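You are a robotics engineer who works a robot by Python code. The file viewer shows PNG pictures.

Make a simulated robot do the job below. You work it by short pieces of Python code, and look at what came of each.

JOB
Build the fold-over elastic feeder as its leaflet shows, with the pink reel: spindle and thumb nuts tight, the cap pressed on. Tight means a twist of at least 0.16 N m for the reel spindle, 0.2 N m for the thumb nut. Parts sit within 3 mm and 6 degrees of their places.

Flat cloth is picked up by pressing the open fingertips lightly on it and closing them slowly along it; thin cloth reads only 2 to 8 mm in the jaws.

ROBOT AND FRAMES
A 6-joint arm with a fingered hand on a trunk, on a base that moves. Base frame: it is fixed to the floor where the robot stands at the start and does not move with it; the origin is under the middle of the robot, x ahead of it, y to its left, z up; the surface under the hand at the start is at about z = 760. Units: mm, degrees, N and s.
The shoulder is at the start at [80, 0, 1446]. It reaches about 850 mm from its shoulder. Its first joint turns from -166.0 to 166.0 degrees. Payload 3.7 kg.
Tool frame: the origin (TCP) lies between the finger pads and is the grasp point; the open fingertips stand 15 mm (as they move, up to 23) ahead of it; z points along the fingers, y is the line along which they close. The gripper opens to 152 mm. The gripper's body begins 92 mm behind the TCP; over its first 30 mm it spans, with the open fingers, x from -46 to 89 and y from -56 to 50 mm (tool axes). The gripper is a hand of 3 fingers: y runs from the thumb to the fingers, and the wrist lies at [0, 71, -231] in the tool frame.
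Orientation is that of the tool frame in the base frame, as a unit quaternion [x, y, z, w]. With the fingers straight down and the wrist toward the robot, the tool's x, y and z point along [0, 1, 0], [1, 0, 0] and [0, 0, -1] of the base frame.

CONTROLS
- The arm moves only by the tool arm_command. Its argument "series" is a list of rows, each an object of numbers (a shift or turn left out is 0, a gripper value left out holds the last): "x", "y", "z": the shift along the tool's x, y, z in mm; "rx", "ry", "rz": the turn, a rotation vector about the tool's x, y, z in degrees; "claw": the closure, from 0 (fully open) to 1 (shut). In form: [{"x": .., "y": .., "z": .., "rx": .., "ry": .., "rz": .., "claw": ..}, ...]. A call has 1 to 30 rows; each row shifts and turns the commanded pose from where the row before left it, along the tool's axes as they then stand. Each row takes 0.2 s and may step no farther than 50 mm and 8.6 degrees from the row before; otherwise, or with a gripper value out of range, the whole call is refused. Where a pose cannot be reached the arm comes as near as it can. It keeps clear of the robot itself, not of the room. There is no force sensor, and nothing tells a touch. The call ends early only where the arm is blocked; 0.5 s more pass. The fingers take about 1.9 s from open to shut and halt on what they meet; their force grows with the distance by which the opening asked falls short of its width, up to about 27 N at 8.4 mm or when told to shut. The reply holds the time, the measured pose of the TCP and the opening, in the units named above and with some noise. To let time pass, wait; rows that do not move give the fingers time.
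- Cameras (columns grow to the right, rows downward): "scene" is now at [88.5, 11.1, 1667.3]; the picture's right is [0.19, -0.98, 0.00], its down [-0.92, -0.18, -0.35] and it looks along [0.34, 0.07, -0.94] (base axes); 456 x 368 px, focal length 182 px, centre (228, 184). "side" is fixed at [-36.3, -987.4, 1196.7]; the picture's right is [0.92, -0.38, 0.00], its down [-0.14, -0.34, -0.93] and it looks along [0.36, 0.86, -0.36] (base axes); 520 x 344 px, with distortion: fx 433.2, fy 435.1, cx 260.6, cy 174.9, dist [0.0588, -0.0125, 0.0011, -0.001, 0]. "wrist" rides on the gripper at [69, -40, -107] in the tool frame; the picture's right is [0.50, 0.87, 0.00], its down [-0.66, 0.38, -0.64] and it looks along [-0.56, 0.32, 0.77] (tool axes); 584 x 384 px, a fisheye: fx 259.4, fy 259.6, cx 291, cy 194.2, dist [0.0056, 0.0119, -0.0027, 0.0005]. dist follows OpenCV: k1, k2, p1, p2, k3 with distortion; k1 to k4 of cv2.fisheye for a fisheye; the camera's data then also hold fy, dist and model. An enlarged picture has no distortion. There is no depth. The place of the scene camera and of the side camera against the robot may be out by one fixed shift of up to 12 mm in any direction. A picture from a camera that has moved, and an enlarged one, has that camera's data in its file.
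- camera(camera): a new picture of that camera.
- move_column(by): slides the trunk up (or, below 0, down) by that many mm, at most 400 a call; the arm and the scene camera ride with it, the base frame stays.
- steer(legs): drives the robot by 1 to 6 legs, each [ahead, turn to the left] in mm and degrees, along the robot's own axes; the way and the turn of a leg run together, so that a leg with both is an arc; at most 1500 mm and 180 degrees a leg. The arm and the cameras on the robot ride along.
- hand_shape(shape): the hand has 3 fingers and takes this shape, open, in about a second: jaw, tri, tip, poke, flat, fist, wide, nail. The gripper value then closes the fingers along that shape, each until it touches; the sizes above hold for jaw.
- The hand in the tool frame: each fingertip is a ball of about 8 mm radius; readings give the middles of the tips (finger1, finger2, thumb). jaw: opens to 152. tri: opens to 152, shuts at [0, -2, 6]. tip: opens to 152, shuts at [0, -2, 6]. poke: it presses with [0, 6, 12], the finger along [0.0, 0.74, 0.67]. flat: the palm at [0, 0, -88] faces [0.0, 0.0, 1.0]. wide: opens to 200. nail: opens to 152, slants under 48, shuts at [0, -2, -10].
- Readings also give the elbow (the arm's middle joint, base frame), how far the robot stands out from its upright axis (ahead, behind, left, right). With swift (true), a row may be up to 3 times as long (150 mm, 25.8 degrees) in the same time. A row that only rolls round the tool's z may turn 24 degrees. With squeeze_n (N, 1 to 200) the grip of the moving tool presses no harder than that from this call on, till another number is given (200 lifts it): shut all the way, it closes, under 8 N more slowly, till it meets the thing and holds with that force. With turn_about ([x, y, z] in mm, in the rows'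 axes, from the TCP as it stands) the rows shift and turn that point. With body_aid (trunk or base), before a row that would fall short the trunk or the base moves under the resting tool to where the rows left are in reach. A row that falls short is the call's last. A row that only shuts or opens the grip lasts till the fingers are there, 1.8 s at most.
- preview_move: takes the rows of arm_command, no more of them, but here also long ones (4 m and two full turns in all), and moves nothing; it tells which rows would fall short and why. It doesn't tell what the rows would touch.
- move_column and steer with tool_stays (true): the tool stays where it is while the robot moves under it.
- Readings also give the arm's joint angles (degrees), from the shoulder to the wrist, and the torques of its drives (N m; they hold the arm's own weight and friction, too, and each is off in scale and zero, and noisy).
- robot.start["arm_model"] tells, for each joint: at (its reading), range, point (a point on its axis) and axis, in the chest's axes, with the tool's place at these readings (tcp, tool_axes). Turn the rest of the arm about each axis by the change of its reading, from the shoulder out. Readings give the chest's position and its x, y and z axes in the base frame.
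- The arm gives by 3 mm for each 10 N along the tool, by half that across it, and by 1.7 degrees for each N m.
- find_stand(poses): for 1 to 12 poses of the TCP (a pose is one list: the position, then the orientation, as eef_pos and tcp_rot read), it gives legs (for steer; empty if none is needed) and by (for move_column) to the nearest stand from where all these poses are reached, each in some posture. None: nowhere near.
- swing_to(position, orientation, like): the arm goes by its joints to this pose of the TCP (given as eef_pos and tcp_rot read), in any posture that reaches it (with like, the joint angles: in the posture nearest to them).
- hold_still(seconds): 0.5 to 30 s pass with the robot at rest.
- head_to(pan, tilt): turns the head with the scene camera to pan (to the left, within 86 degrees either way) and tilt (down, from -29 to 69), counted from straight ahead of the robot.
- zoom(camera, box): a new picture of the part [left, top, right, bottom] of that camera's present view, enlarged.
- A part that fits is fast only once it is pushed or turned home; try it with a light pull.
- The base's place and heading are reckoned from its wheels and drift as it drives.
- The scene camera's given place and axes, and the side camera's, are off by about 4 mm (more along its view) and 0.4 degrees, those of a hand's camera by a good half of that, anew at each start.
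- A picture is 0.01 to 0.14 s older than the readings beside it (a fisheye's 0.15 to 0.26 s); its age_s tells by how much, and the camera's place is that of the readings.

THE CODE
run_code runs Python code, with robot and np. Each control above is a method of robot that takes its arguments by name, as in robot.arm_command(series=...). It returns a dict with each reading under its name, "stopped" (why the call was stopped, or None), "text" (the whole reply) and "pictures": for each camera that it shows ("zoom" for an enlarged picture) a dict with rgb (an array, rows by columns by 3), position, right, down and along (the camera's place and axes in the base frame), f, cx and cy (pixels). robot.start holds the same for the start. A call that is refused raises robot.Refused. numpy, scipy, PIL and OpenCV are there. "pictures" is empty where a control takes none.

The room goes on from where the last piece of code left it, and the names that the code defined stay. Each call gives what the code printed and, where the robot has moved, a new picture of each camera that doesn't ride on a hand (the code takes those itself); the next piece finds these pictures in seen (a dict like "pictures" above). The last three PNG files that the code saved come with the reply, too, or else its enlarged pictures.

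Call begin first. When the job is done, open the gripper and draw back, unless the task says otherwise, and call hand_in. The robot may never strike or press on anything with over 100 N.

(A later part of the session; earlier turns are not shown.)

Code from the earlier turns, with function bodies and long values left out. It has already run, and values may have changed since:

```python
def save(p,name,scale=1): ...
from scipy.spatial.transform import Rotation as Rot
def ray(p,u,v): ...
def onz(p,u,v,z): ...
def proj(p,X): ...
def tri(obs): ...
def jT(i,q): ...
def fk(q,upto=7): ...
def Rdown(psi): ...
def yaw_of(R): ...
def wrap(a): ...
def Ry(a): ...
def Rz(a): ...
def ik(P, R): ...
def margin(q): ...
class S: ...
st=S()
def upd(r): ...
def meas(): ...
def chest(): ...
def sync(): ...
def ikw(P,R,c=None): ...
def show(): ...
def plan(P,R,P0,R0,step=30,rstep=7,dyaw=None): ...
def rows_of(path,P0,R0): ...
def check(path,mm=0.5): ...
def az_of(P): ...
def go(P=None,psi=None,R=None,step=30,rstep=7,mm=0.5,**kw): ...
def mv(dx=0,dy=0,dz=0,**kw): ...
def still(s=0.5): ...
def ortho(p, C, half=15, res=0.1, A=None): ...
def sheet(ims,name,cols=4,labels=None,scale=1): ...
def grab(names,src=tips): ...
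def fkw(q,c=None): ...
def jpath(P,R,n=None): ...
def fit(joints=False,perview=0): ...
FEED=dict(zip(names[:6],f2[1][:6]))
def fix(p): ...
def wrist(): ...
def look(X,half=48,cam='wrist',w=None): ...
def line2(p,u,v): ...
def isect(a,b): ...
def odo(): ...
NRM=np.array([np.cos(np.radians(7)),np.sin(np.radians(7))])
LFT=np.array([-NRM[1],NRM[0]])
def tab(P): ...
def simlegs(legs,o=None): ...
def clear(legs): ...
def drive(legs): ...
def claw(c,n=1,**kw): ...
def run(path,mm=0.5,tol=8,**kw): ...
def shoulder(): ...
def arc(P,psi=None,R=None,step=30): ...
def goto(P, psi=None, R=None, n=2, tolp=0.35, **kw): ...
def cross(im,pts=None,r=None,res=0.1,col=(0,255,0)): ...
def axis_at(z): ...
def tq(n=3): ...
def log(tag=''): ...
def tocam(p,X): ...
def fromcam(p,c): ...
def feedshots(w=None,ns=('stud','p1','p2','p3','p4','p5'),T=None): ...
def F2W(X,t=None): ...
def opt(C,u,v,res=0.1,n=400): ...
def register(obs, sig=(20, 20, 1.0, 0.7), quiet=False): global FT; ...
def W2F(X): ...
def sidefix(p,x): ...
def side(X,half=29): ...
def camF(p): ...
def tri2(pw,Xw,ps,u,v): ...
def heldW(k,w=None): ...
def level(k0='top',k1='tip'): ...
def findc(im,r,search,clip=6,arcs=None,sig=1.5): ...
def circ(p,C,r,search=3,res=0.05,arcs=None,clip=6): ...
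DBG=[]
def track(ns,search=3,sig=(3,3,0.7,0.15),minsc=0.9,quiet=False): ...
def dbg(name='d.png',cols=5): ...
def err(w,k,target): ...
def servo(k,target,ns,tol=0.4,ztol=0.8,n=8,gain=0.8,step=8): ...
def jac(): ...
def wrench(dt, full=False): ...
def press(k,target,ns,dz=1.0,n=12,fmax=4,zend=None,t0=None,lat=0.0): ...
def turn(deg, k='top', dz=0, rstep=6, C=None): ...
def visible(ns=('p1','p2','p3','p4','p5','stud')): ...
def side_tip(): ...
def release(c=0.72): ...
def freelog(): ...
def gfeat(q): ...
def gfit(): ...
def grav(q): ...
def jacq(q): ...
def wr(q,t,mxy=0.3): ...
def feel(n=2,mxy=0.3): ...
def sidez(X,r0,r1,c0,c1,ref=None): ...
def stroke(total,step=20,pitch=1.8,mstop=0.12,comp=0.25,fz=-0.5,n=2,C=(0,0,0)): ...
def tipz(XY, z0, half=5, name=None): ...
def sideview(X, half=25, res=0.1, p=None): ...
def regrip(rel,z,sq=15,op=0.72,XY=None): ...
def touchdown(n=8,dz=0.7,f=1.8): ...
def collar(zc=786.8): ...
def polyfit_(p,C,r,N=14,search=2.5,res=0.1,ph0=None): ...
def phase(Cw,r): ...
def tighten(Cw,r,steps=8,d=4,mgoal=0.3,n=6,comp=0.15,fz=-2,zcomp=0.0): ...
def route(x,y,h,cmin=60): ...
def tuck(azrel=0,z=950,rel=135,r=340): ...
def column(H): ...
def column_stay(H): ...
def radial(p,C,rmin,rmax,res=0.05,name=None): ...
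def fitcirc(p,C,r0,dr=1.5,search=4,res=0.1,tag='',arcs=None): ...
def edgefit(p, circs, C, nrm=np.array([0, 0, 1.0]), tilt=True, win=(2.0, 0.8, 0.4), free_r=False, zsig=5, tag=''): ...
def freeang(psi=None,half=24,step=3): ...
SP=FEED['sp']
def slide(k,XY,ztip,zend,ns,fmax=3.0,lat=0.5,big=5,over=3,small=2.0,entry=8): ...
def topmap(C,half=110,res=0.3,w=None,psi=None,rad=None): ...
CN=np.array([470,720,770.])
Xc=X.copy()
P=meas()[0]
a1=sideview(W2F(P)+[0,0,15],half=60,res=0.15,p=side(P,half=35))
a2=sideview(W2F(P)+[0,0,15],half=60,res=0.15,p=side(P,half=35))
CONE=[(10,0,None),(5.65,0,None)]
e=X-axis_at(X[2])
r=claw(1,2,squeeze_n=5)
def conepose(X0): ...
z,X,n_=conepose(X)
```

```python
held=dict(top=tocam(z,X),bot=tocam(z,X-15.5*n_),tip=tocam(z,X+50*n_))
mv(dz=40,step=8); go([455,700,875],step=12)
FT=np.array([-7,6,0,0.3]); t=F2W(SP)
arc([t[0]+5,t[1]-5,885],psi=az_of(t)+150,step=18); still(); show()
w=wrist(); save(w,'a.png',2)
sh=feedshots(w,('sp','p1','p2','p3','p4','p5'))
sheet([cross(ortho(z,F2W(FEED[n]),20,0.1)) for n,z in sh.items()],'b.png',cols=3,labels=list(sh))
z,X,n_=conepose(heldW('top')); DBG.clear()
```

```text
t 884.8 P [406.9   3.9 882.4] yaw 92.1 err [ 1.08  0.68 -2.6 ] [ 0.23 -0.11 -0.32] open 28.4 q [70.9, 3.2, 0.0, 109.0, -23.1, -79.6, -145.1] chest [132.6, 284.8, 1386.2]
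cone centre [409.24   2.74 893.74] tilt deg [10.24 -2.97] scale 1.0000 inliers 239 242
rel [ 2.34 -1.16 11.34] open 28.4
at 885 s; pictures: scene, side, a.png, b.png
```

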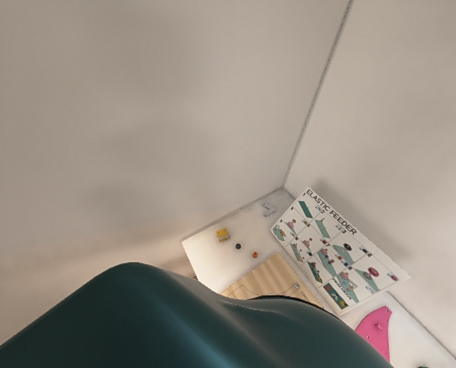

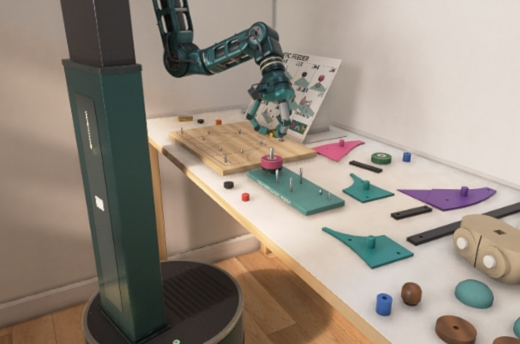

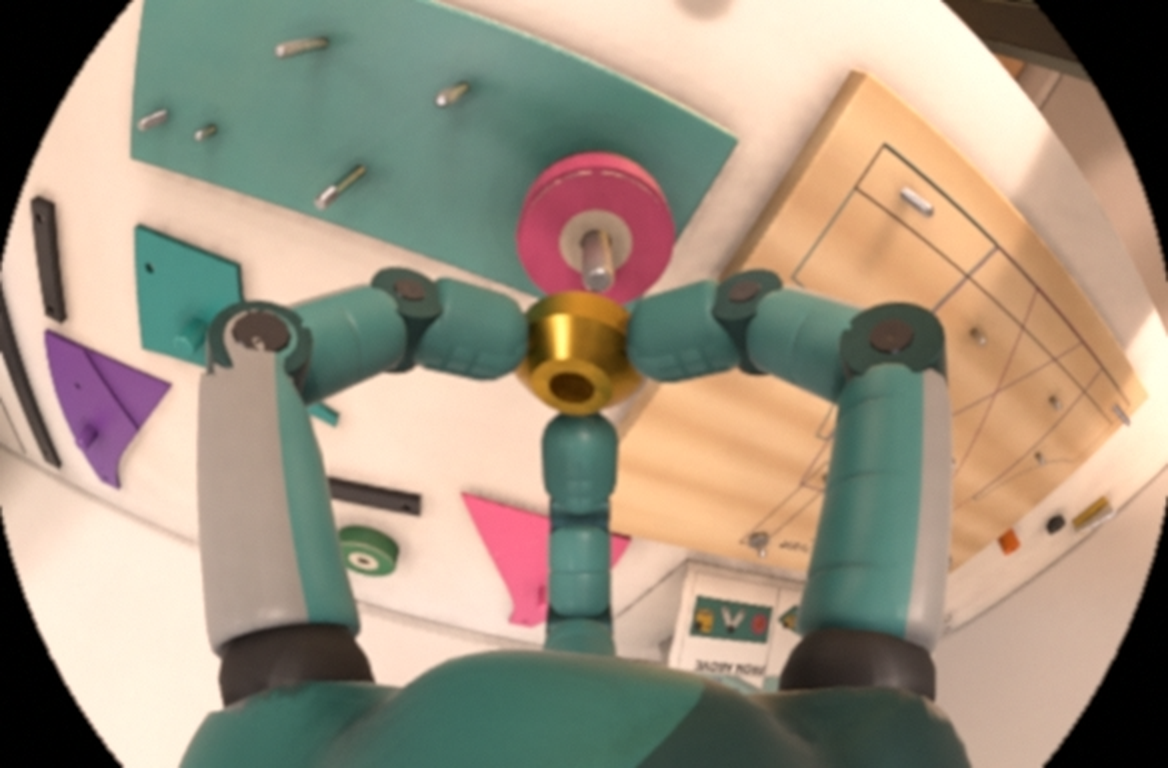

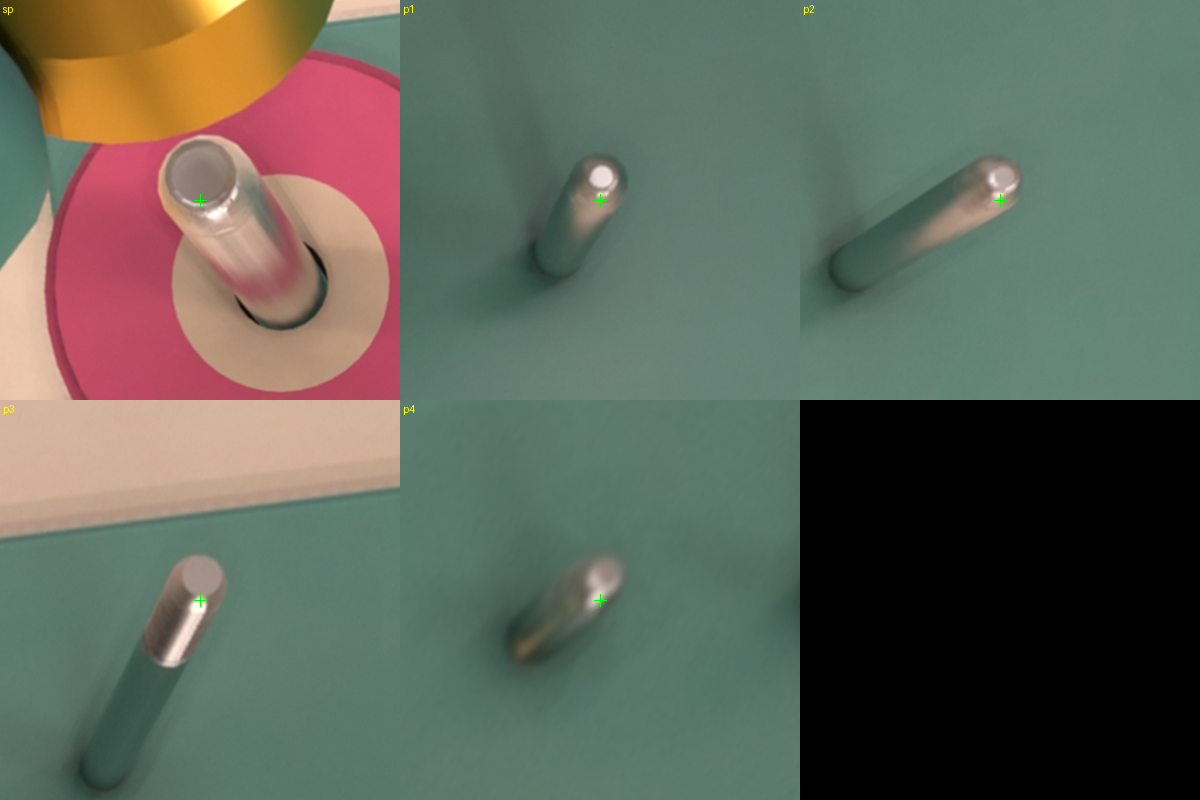

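```python
def sethold(z,X,n_,h):
    global held
    held=dict(top=tocam(z,X),bot=tocam(z,X-h*n_),tip=tocam(z,X+50*n_))
sethold(z,X,n_,15.5)
register([(n,sh[n],opt(F2W(FEED[n]),u,v)) for n,(u,v) in dict(sp=(201,174),p1=(201,176),p3=(202,178)).items()],sig=(20,20,1,0.7))
def bring(k,target,Rl=None,step=5,rstep=1.5):
    # move so that held point k goes to target (world), turning the hand by Rl
    P,R=meas(); c=heldW(k)-P; Rl=np.eye(3) if Rl is None else Rl
    d=target-(P+Rl@c); run(plan(st.P+d,Rl@st.R,st.P,st.R,step,rstep)); still()
Rl,a=level(); Rl=Rot.from_rotvec(Rot.from_matrix(Rl).as_rotvec()*0.85).as_matrix()
bring('bot',F2W(SP)+[0,0,5],Rl)
z,X,n_=conepose(heldW('top')); sethold(z,X,n_,15.5)
w=track(['p1','p3']); print(err(w,'bot',SP)); dbg(cols=3); save(sideview(SP+[0,0,5],half=40,res=0.1),'b.png')
```

```text
FT [-4.78  5.76 -0.05  0.11] res [0.03 0.06 0.05]
cone centre [413.43   7.51 856.95] tilt deg [-1.07  5.  ] scale 1.0000 inliers 76 176
rel [10.63 -1.29  2.25] open 0.1
FT [-5.03  6.34  0.52  0.16] res [0.02 0.03]
[-10.68   2.47   4.  ]
at 887 s; pictures: scene, side, d.png, b.png
```

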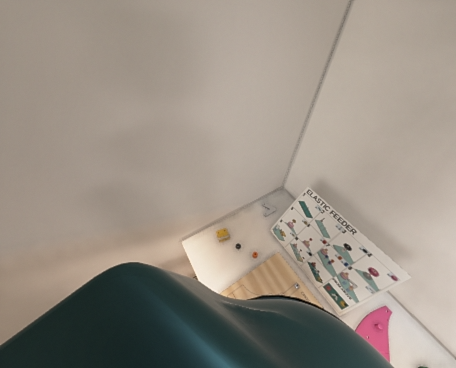

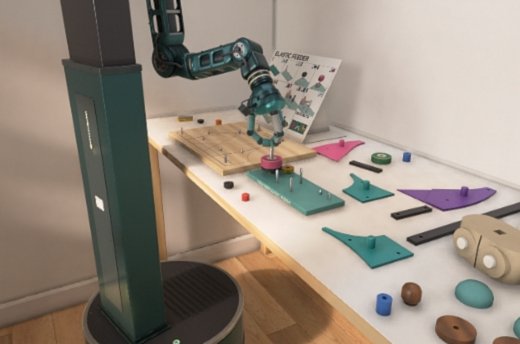

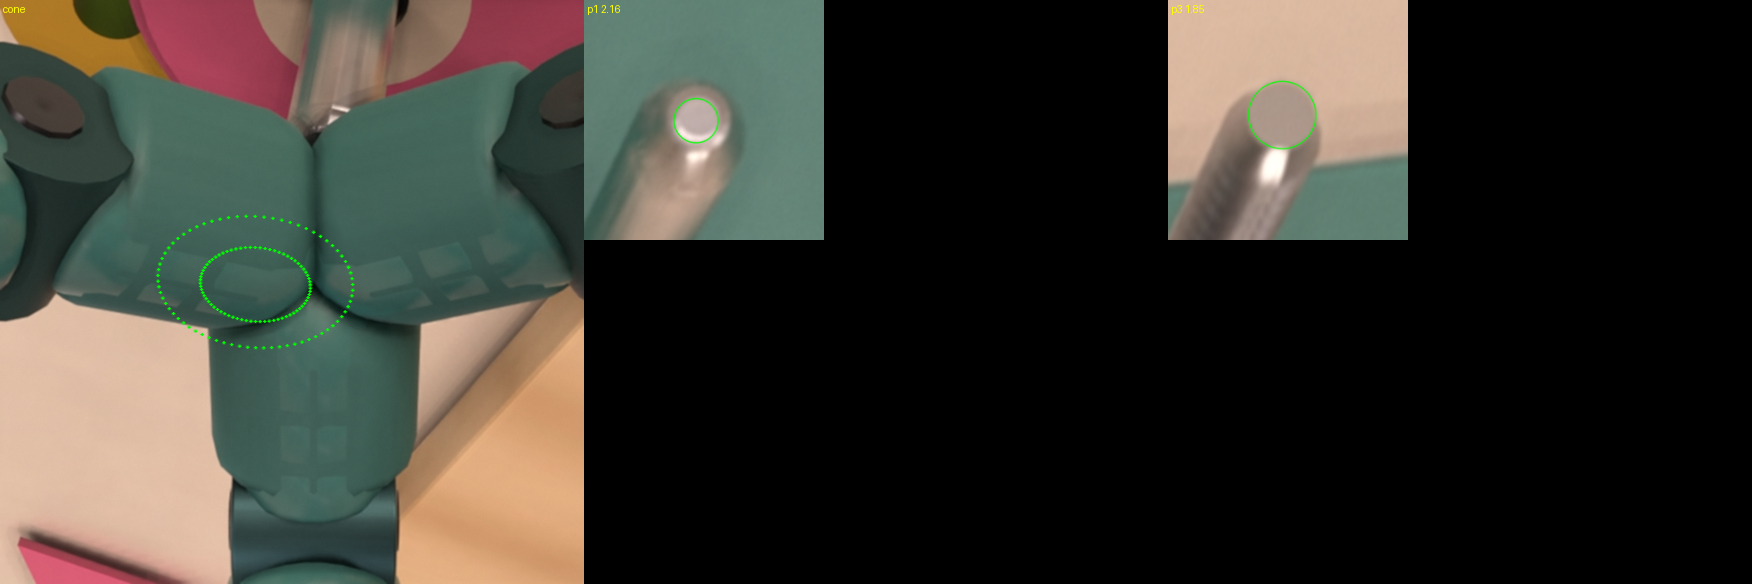

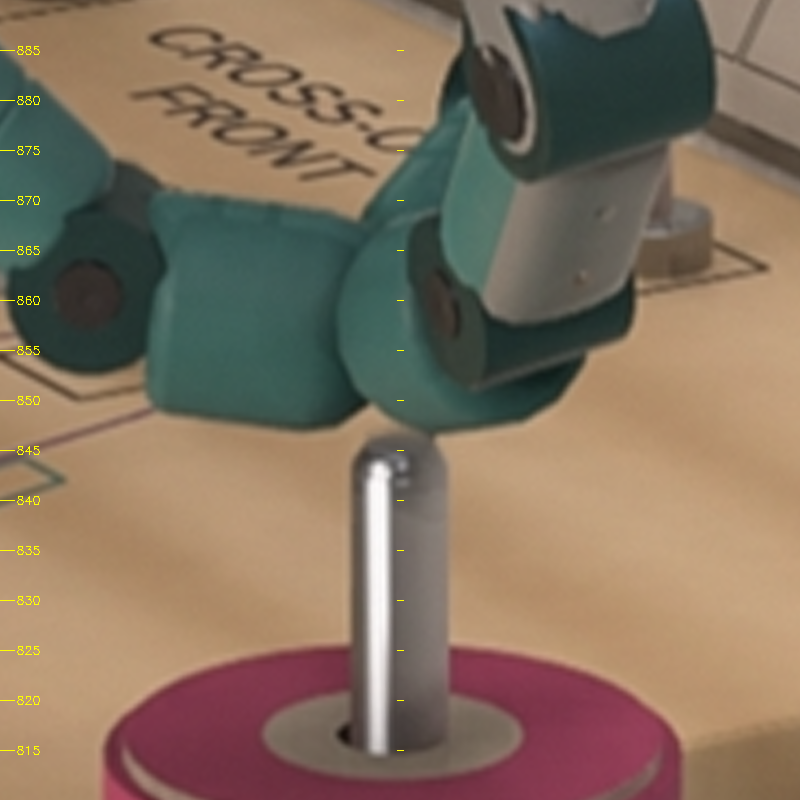

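```python
sync(); go(st.P+[0,0,45],psi=92,step=10); still()
upd(robot.hand_shape(shape='tri')); claw(0.6,2); 
goto([430,-30,885],psi=100)
w=track(['p1','p3']); DBG.clear(); save(w,'a.png',2)
save(side([430,-30,790],half=29),'b.png',2)
```

```text
FT [-5.16  6.37  0.51  0.2 ] res [0.01 0.01]
at 895 s; pictures: scene, side, a.png, b.png
```

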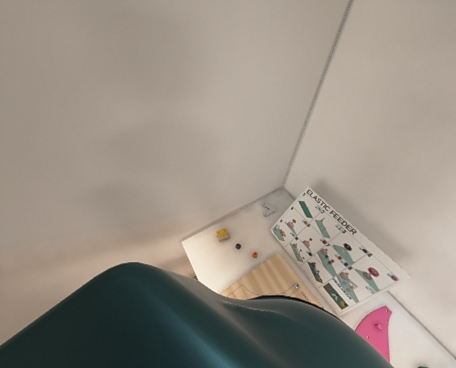

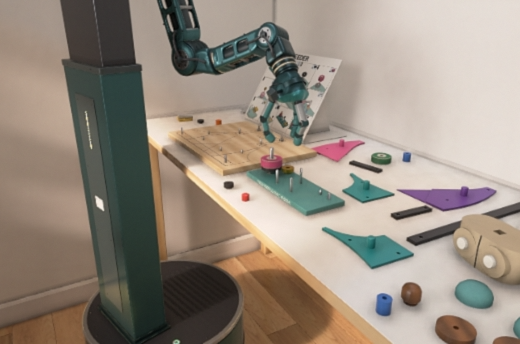

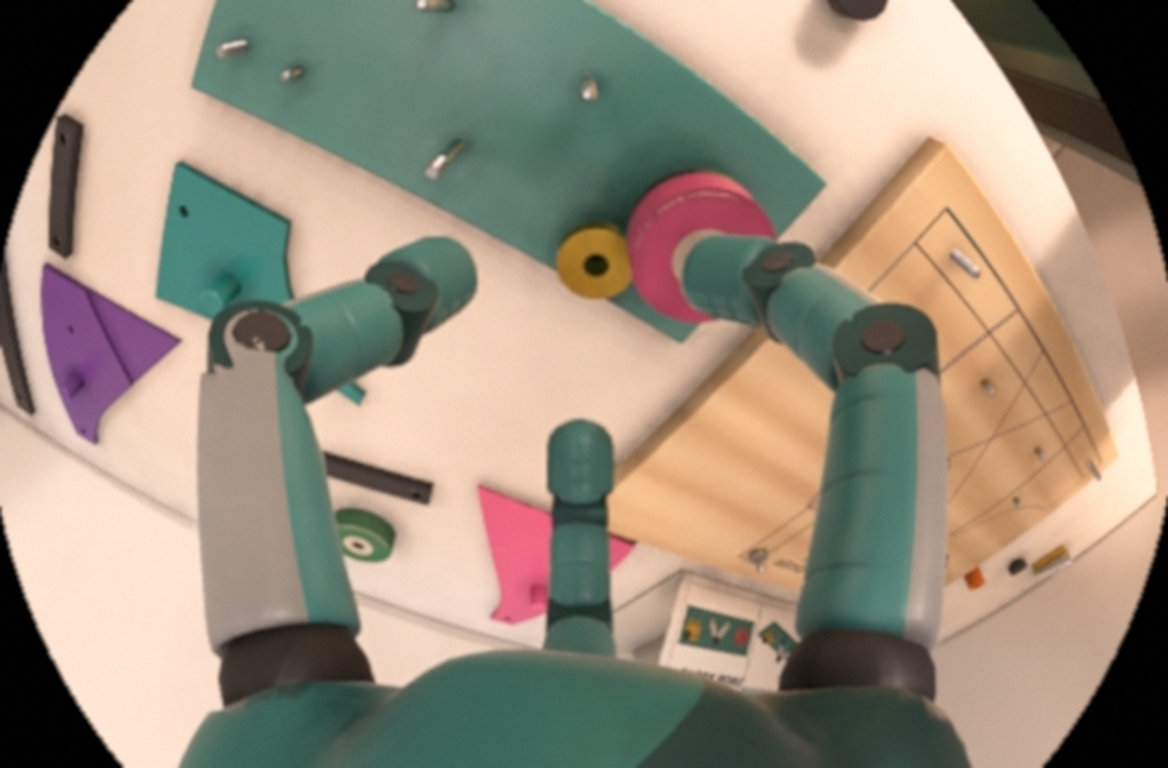

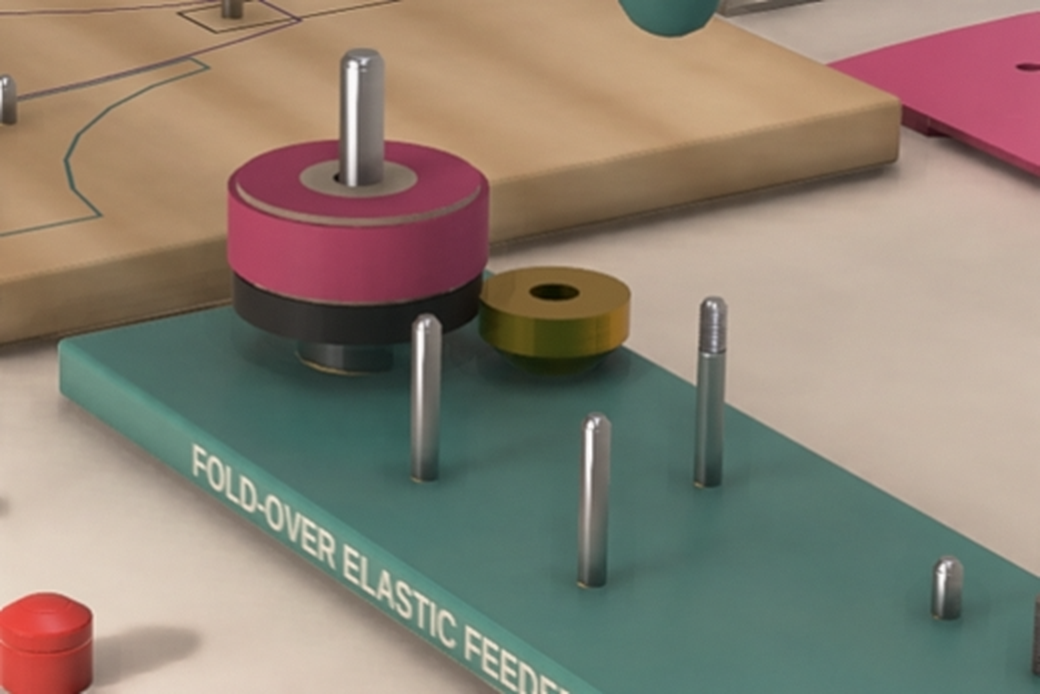

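```python
c0=onz(w,596/2,264/2,790.5); print(c0,W2F(c0))
goto([c0[0]+3,c0[1]-2,865],psi=35); w=track(visible(('p1','p2','p3','sp')))
z=look(c0,half=55,w=w); X,r=fitcirc(z,c0,17,0.3); DBG.clear(); Xu,n_,_=edgefit(z,[(17,0,[a for a in range(0,360,3) if abs(wrap(a-155))>50]),(5.65,0,None)],X,tilt=False,tag='flip'); cF=W2F(Xu); print(cF,np.linalg.norm(cF[:2]-SP[:2]),np.degrees(np.arctan2(*(SP-cF)[1::-1])))
dbg('b.png'); save(w,'a.png',2)
im=ortho(camF(w),[470,-40,774.8],100,0.25); save(cross(im),'c.png')
```

```text
[440.37 -12.56 790.5 ] [445.81 -18.99 789.99]
FT [-3.36  5.56  0.08 -0.09] res [0.07 0.07]
flip centre [442.69 -13.19 790.56] tilt deg [0. 0.] scale 1.0000 inliers 200 210
[445.92 -18.72 790.48] 43.066613966133765 150.72799837111498
at 899 s; pictures: scene, side, b.png, a.png, c.png
```

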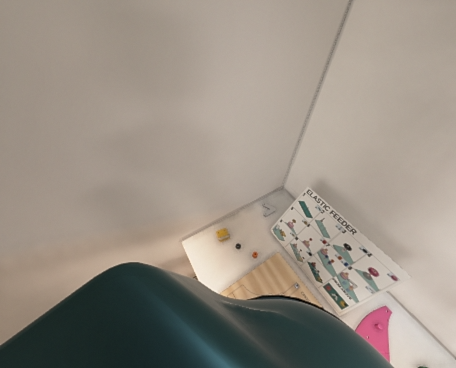

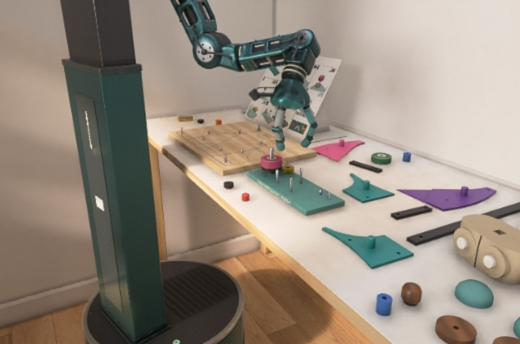

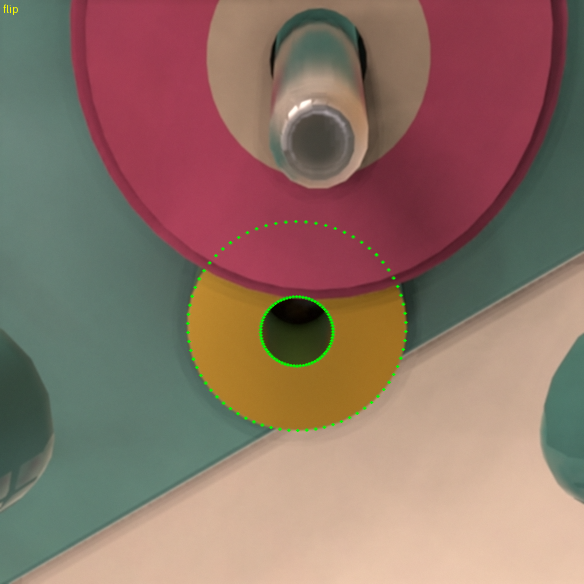

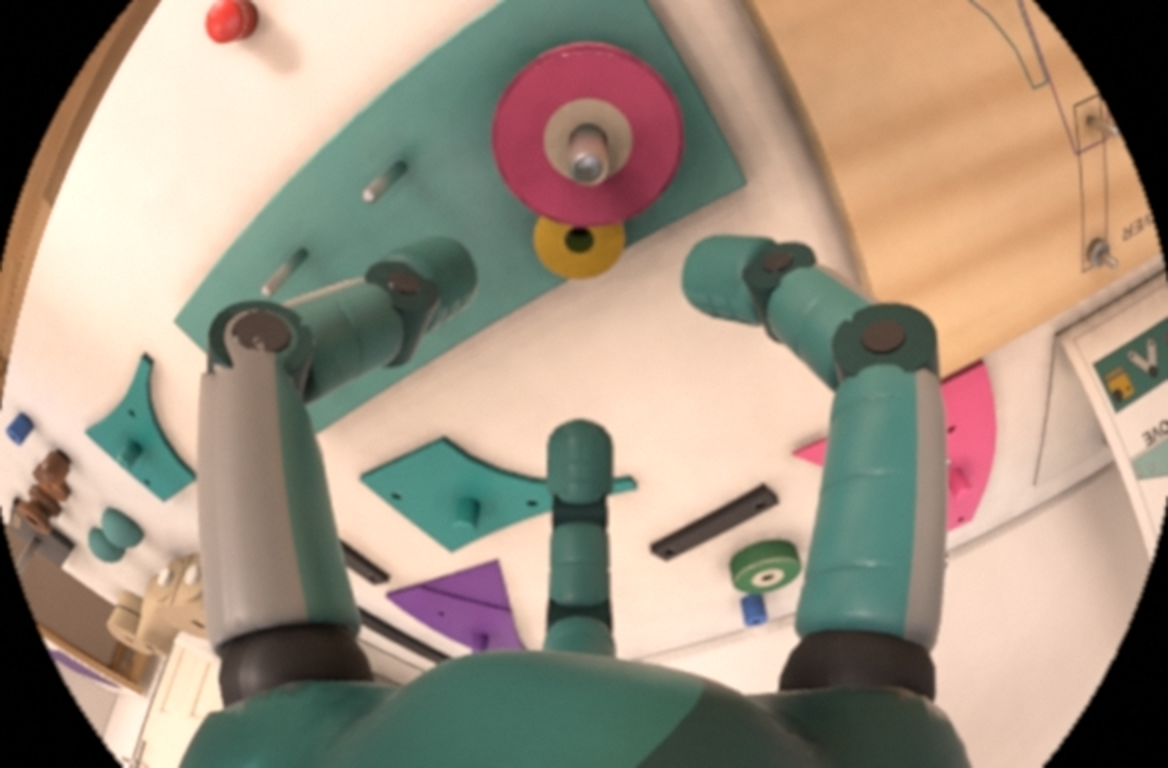

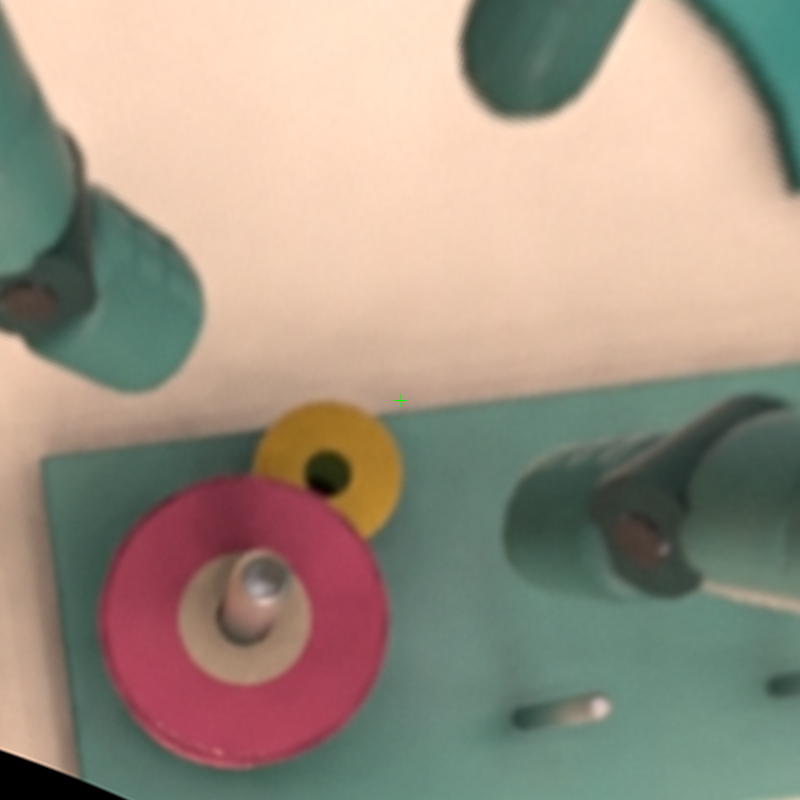

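```python
claw(0.665,2)
u=np.array([np.cos(np.radians(150.7)),np.sin(np.radians(150.7)),0]); tg=cF-5.5*u
def tcpF(): return W2F(meas()[0])
def gotoF(PF,psi,ns,step=8,n=2):
    for i in range(n):
        goto(F2W(PF),psi=psi,step=step,n=1); vs=visible(ns)
        if vs: track(vs,quiet=True)
        if np.linalg.norm(tcpF()-PF)<0.8: break
    print('tcpF',tcpF(),vs)
gotoF([tg[0],tg[1],842],31,('p1','p2','sp'))
W0=feel(2)
for zz in (828,818,808,800,793.8):
    mv(dz=zz-tcpF()[2],step=4); W=feel(2)-W0; print(zz,tcpF(),W[:3])
    if np.linalg.norm(W[:3])>2.5: break
DBG.clear(); save(wrist(),'a.png',2); save(side([430,-30,790],half=29),'b.png',2)
```

```text
tcpF [448.4  -20.46 842.74] ['p1', 'sp']
828 [449.2  -19.26 828.44] [-0.28  0.64  0.07]
818 [448.7  -19.06 818.24] [-0.34  0.83  0.21]
808 [448.9  -20.66 806.74] [-1.07  1.34  0.65]
800 [448.5  -19.46 801.34] [-0.67  0.82  0.25]
793.8 [447.2  -20.67 794.14] [-0.1   0.67  0.45]
at 913 s; pictures: scene, side, a.png, b.png
```

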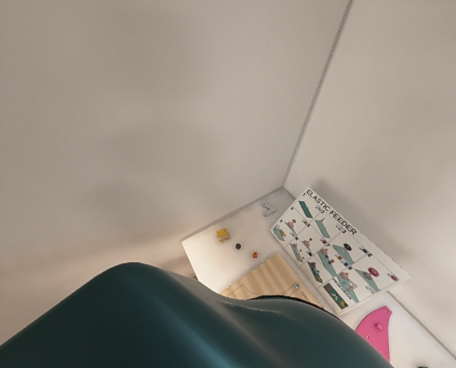

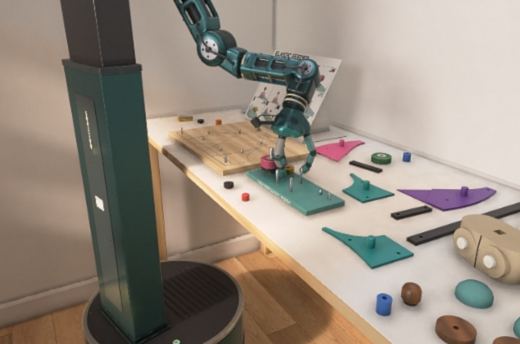

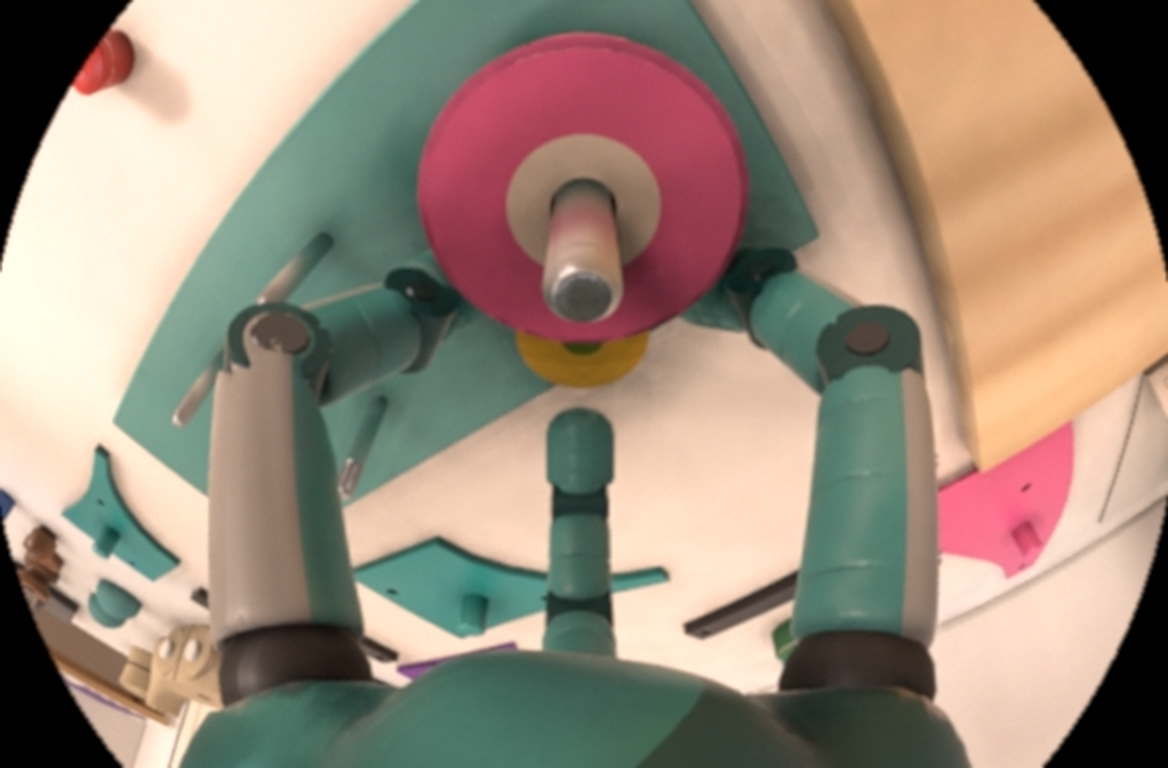

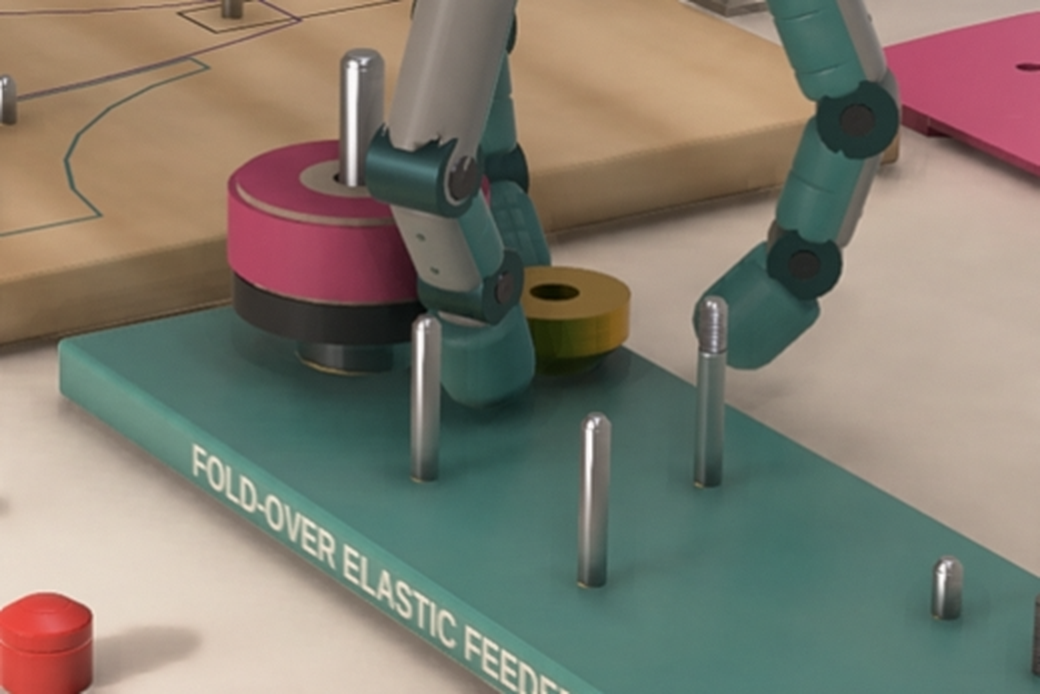

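```python
r=claw(1,1,squeeze_n=4); r=claw(1,2,squeeze_n=8); print(r['opening'],r['fingertips'],feel(2))
mv(*(-8*u+[0,0,1.5]),step=3); 
d=np.array([460.5,-46,0])-tcpF(); go(st.P+[d[0],d[1],0],psi=7,step=5,rstep=4); still(); print(st.last['opening'],tcpF())
vs=visible(('p1','p2','p3','sp','p4','p5')); w=track(vs); print(vs)
a=axis_at(F2W([0,0,792])[2]); z=look(a,half=55,w=w); X,r=fitcirc(z,a,17,0.3); DBG.pop(); Xu,n_,_=edgefit(z,[(17,0,freeang(half=32)),(5.65,0,None)],X,tag='flip'); print(W2F(Xu),tcpF())
dbg('b.png',cols=3); save(w,'a.png',2); save(side([460,-40,790],half=29),'c.png',2)
```

```text
29.4 [[21.2, 11.6, 6.3], [-15.2, 7.7, 5.7], [-0.6, -24.2, 5.0]] [-0.01 -0.23  0.15  0.02  0.04  0.  ]
31.4 [461.99 -47.62 795.94]
FT [-4.2   4.16 -1.43  0.26] res [0.08 0.07]
['p3', 'sp']
flip centre [456.44 -38.38 792.63] tilt deg [-0.71  1.92] scale 1.0000 inliers 165 176
[460.89 -42.68 794.07] [462.64 -47.11 796.83]
at 920 s; pictures: scene, side, b.png, a.png, c.png
```

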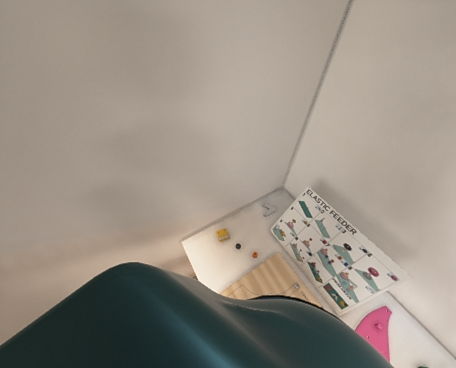

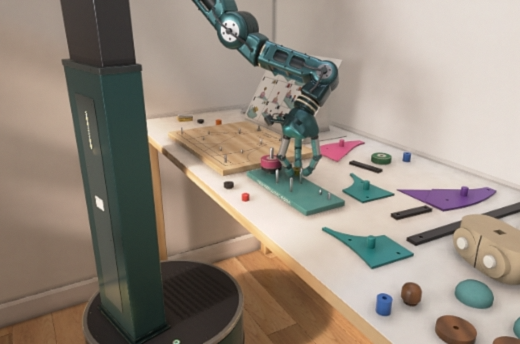

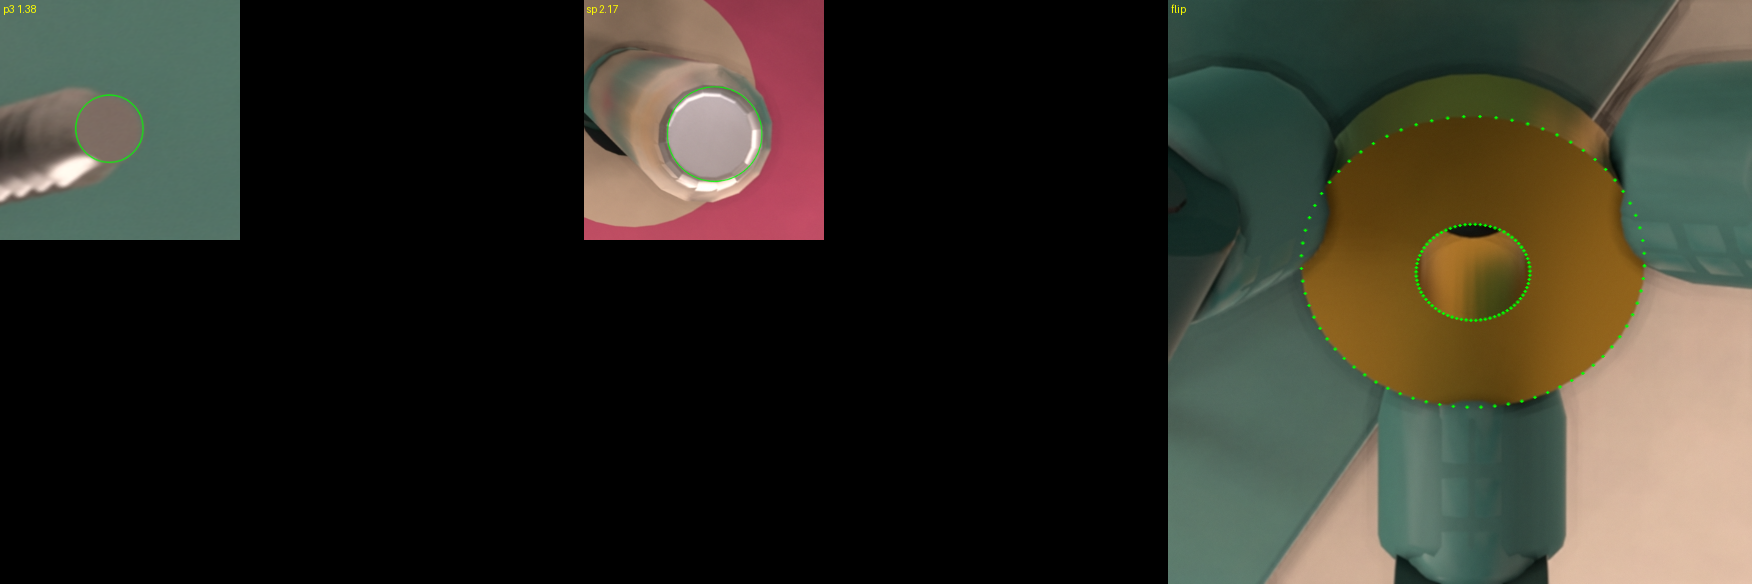

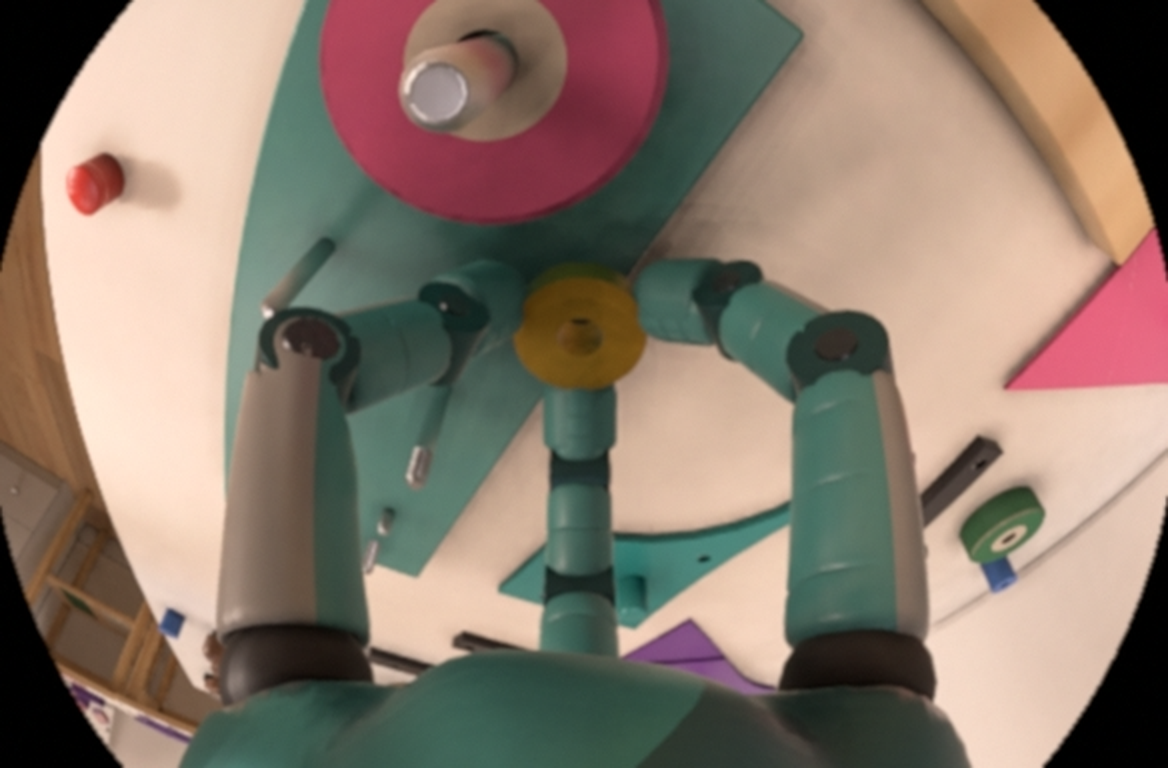

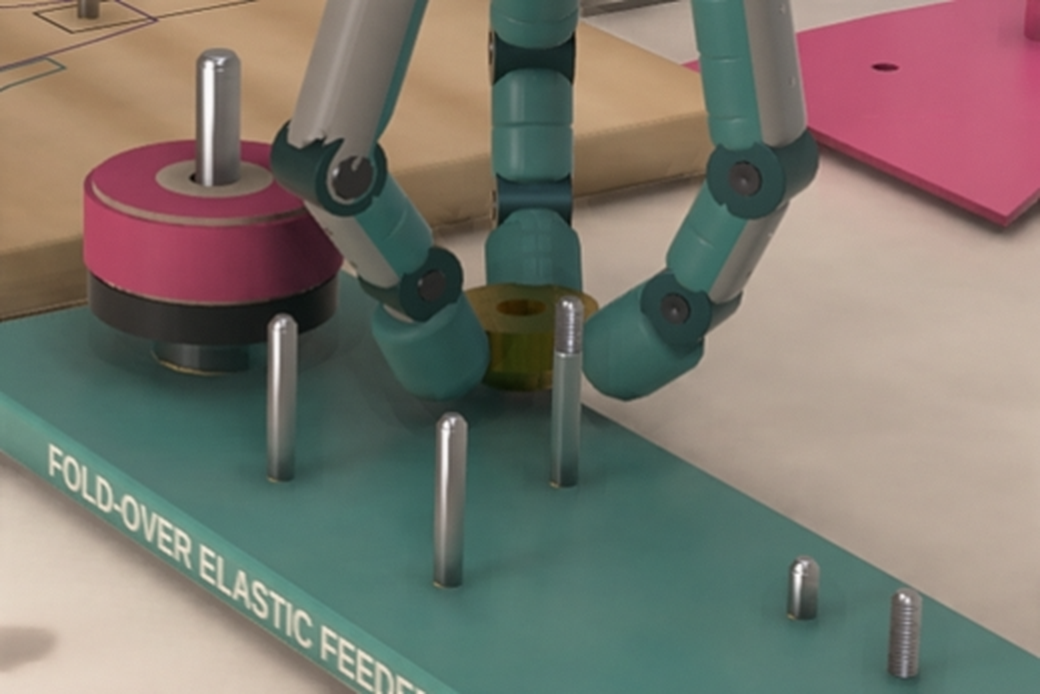

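```python
mv(dz=-1.5); touchdown(n=6,dz=0.7,f=0.8)
release(0.62); claw(0.48,2); mv(dz=1.5); still()
vs=visible(('p1','p2','p3','sp','p4','p5')); w=track(vs); print(vs)
a=F2W([461,-43,790.6]); z=look(a,half=55,w=w); X,r=fitcirc(z,a,17,0.3); DBG.clear(); Xu,n_,_=edgefit(z,[(17,0,None),(5.65,0,None)],X,tag='flip'); cF=W2F(Xu); print(cF,tcpF(),st.last['fingertips'],yaw_of(meas()[1]))
dbg('b.png',cols=3); save(w,'a.png',2); save(side([470,-40,790],half=29),'c.png',2)
```

```text
z 793.1 Fz -0.9 30.4
FT [-4.15  4.12 -1.76  0.29] res [0.01 0.01]
['p3', 'sp']
flip centre [456.42 -38.86 789.84] tilt deg [ 0.13 -0.09] scale 1.0000 inliers 233 244
[460.86 -43.13 791.61] [462.32 -46.68 796.06] [[41.2, 24.0, 6.2], [-41.1, 23.8, 5.6], [-0.3, -47.6, 6.2]] 6.970818337899684
at 928 s; pictures: scene, side, b.png, a.png, c.png
```

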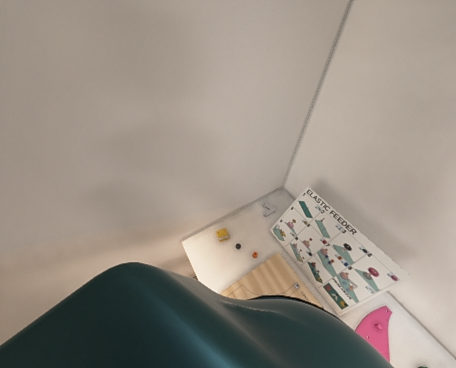

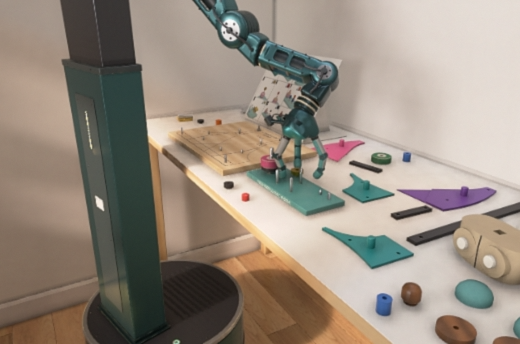

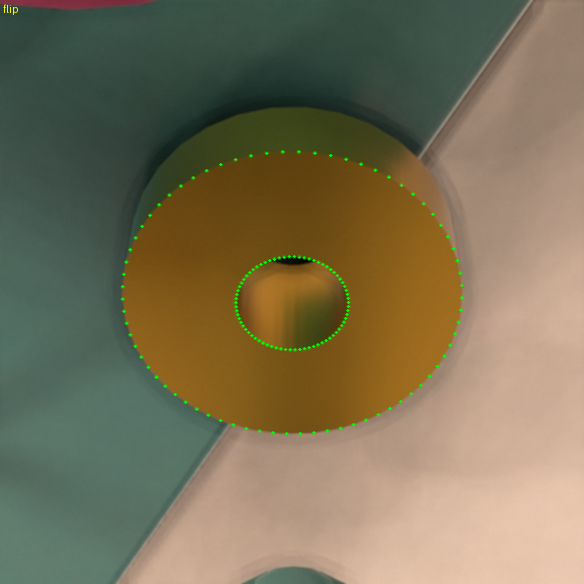

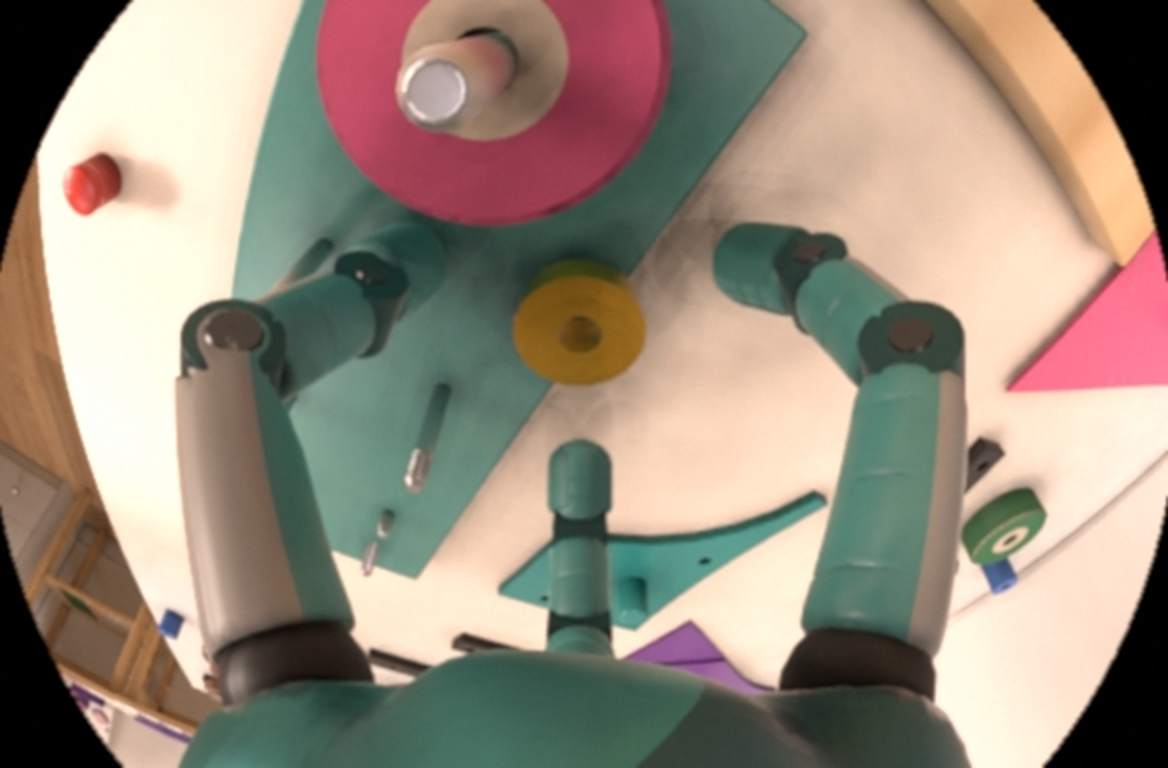

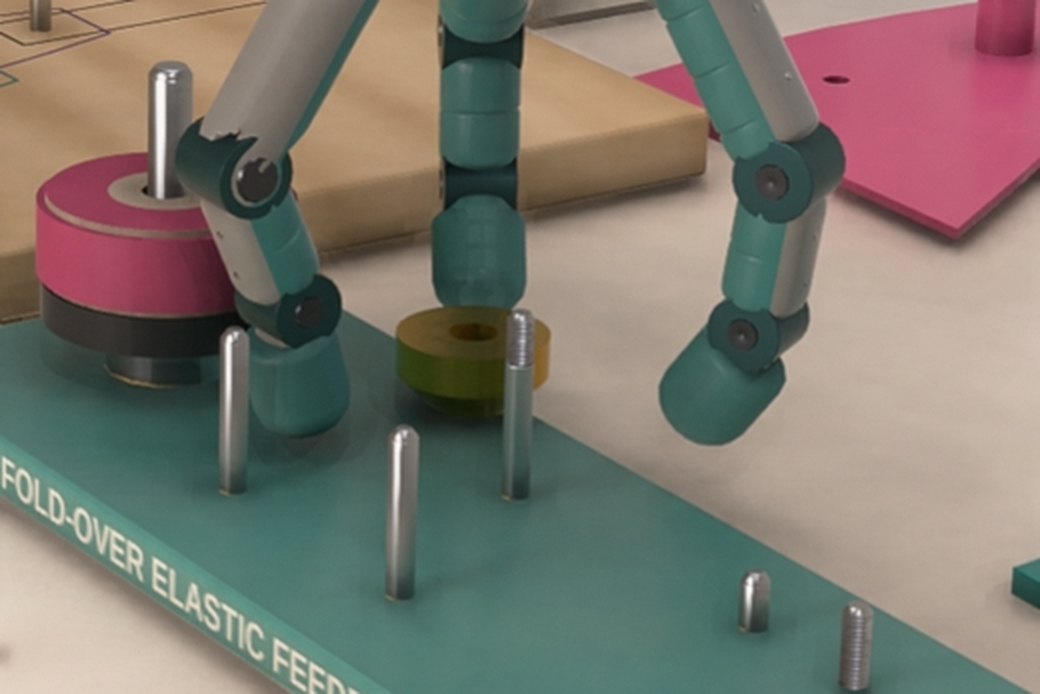

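```python
f7=np.r_[NRM,0]; l7=np.r_[LFT,0]
mv(*(3.5*l7+17*f7+[0,0,-0.7]),step=5); still()
z=look(Xu,half=55); X,n_,_=edgefit(z,[(17,0,None),(5.65,0,None)],Xu,tilt=False,tag='flip'); e=X-meas()[0]; print(e@f7,e@l7,e[2]); DBG.clear()
mv(*((e@l7)*l7)); 
mv(*(58*f7),step=8); still(1)
save(wrist(),'a.png',2); save(side([500,-40,780],half=29),'c.png',2)
```

```text
flip centre [454.5  -37.79 792.06] tilt deg [0. 0.] scale 1.0000 inliers 236 243
-19.021533328213497 0.13156313216048796 -1.0401161092098619
Traceback (most recent call last):
  File "code7", line 56, in mv
    def mv(dx=0,dy=0,dz=0,**kw): return go(st.P+[dx,dy,dz],**kw)
                                        ~~^^^^^^^^^^^^^^^^^^^^^^
  File "code7", line 55, in go
    return run(plan(P,R,st.P,st.R,step,rstep,dy),mm,**kw)
  File "code22", line 5, in run
    check(path,mm)
    ~~~~~^^^^^^^^^
  File "code7", line 37, in check
    if q is None or margin(q)<mm: raise RuntimeError(f'unreachable {P} yaw {yaw_of(R):.0f} q {q}')
                                  ^^^^^^^^^^^^^^^^^^^^^^^^^^^^^^^^^^^^^^^^^^^^^^^^^^^^^^^^^^^^^^^^
RuntimeError: unreachable [489.27 -34.52 792.92] yaw 7 q None
at 930 s; pictures: scene, side, 1770_zoom.png
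```

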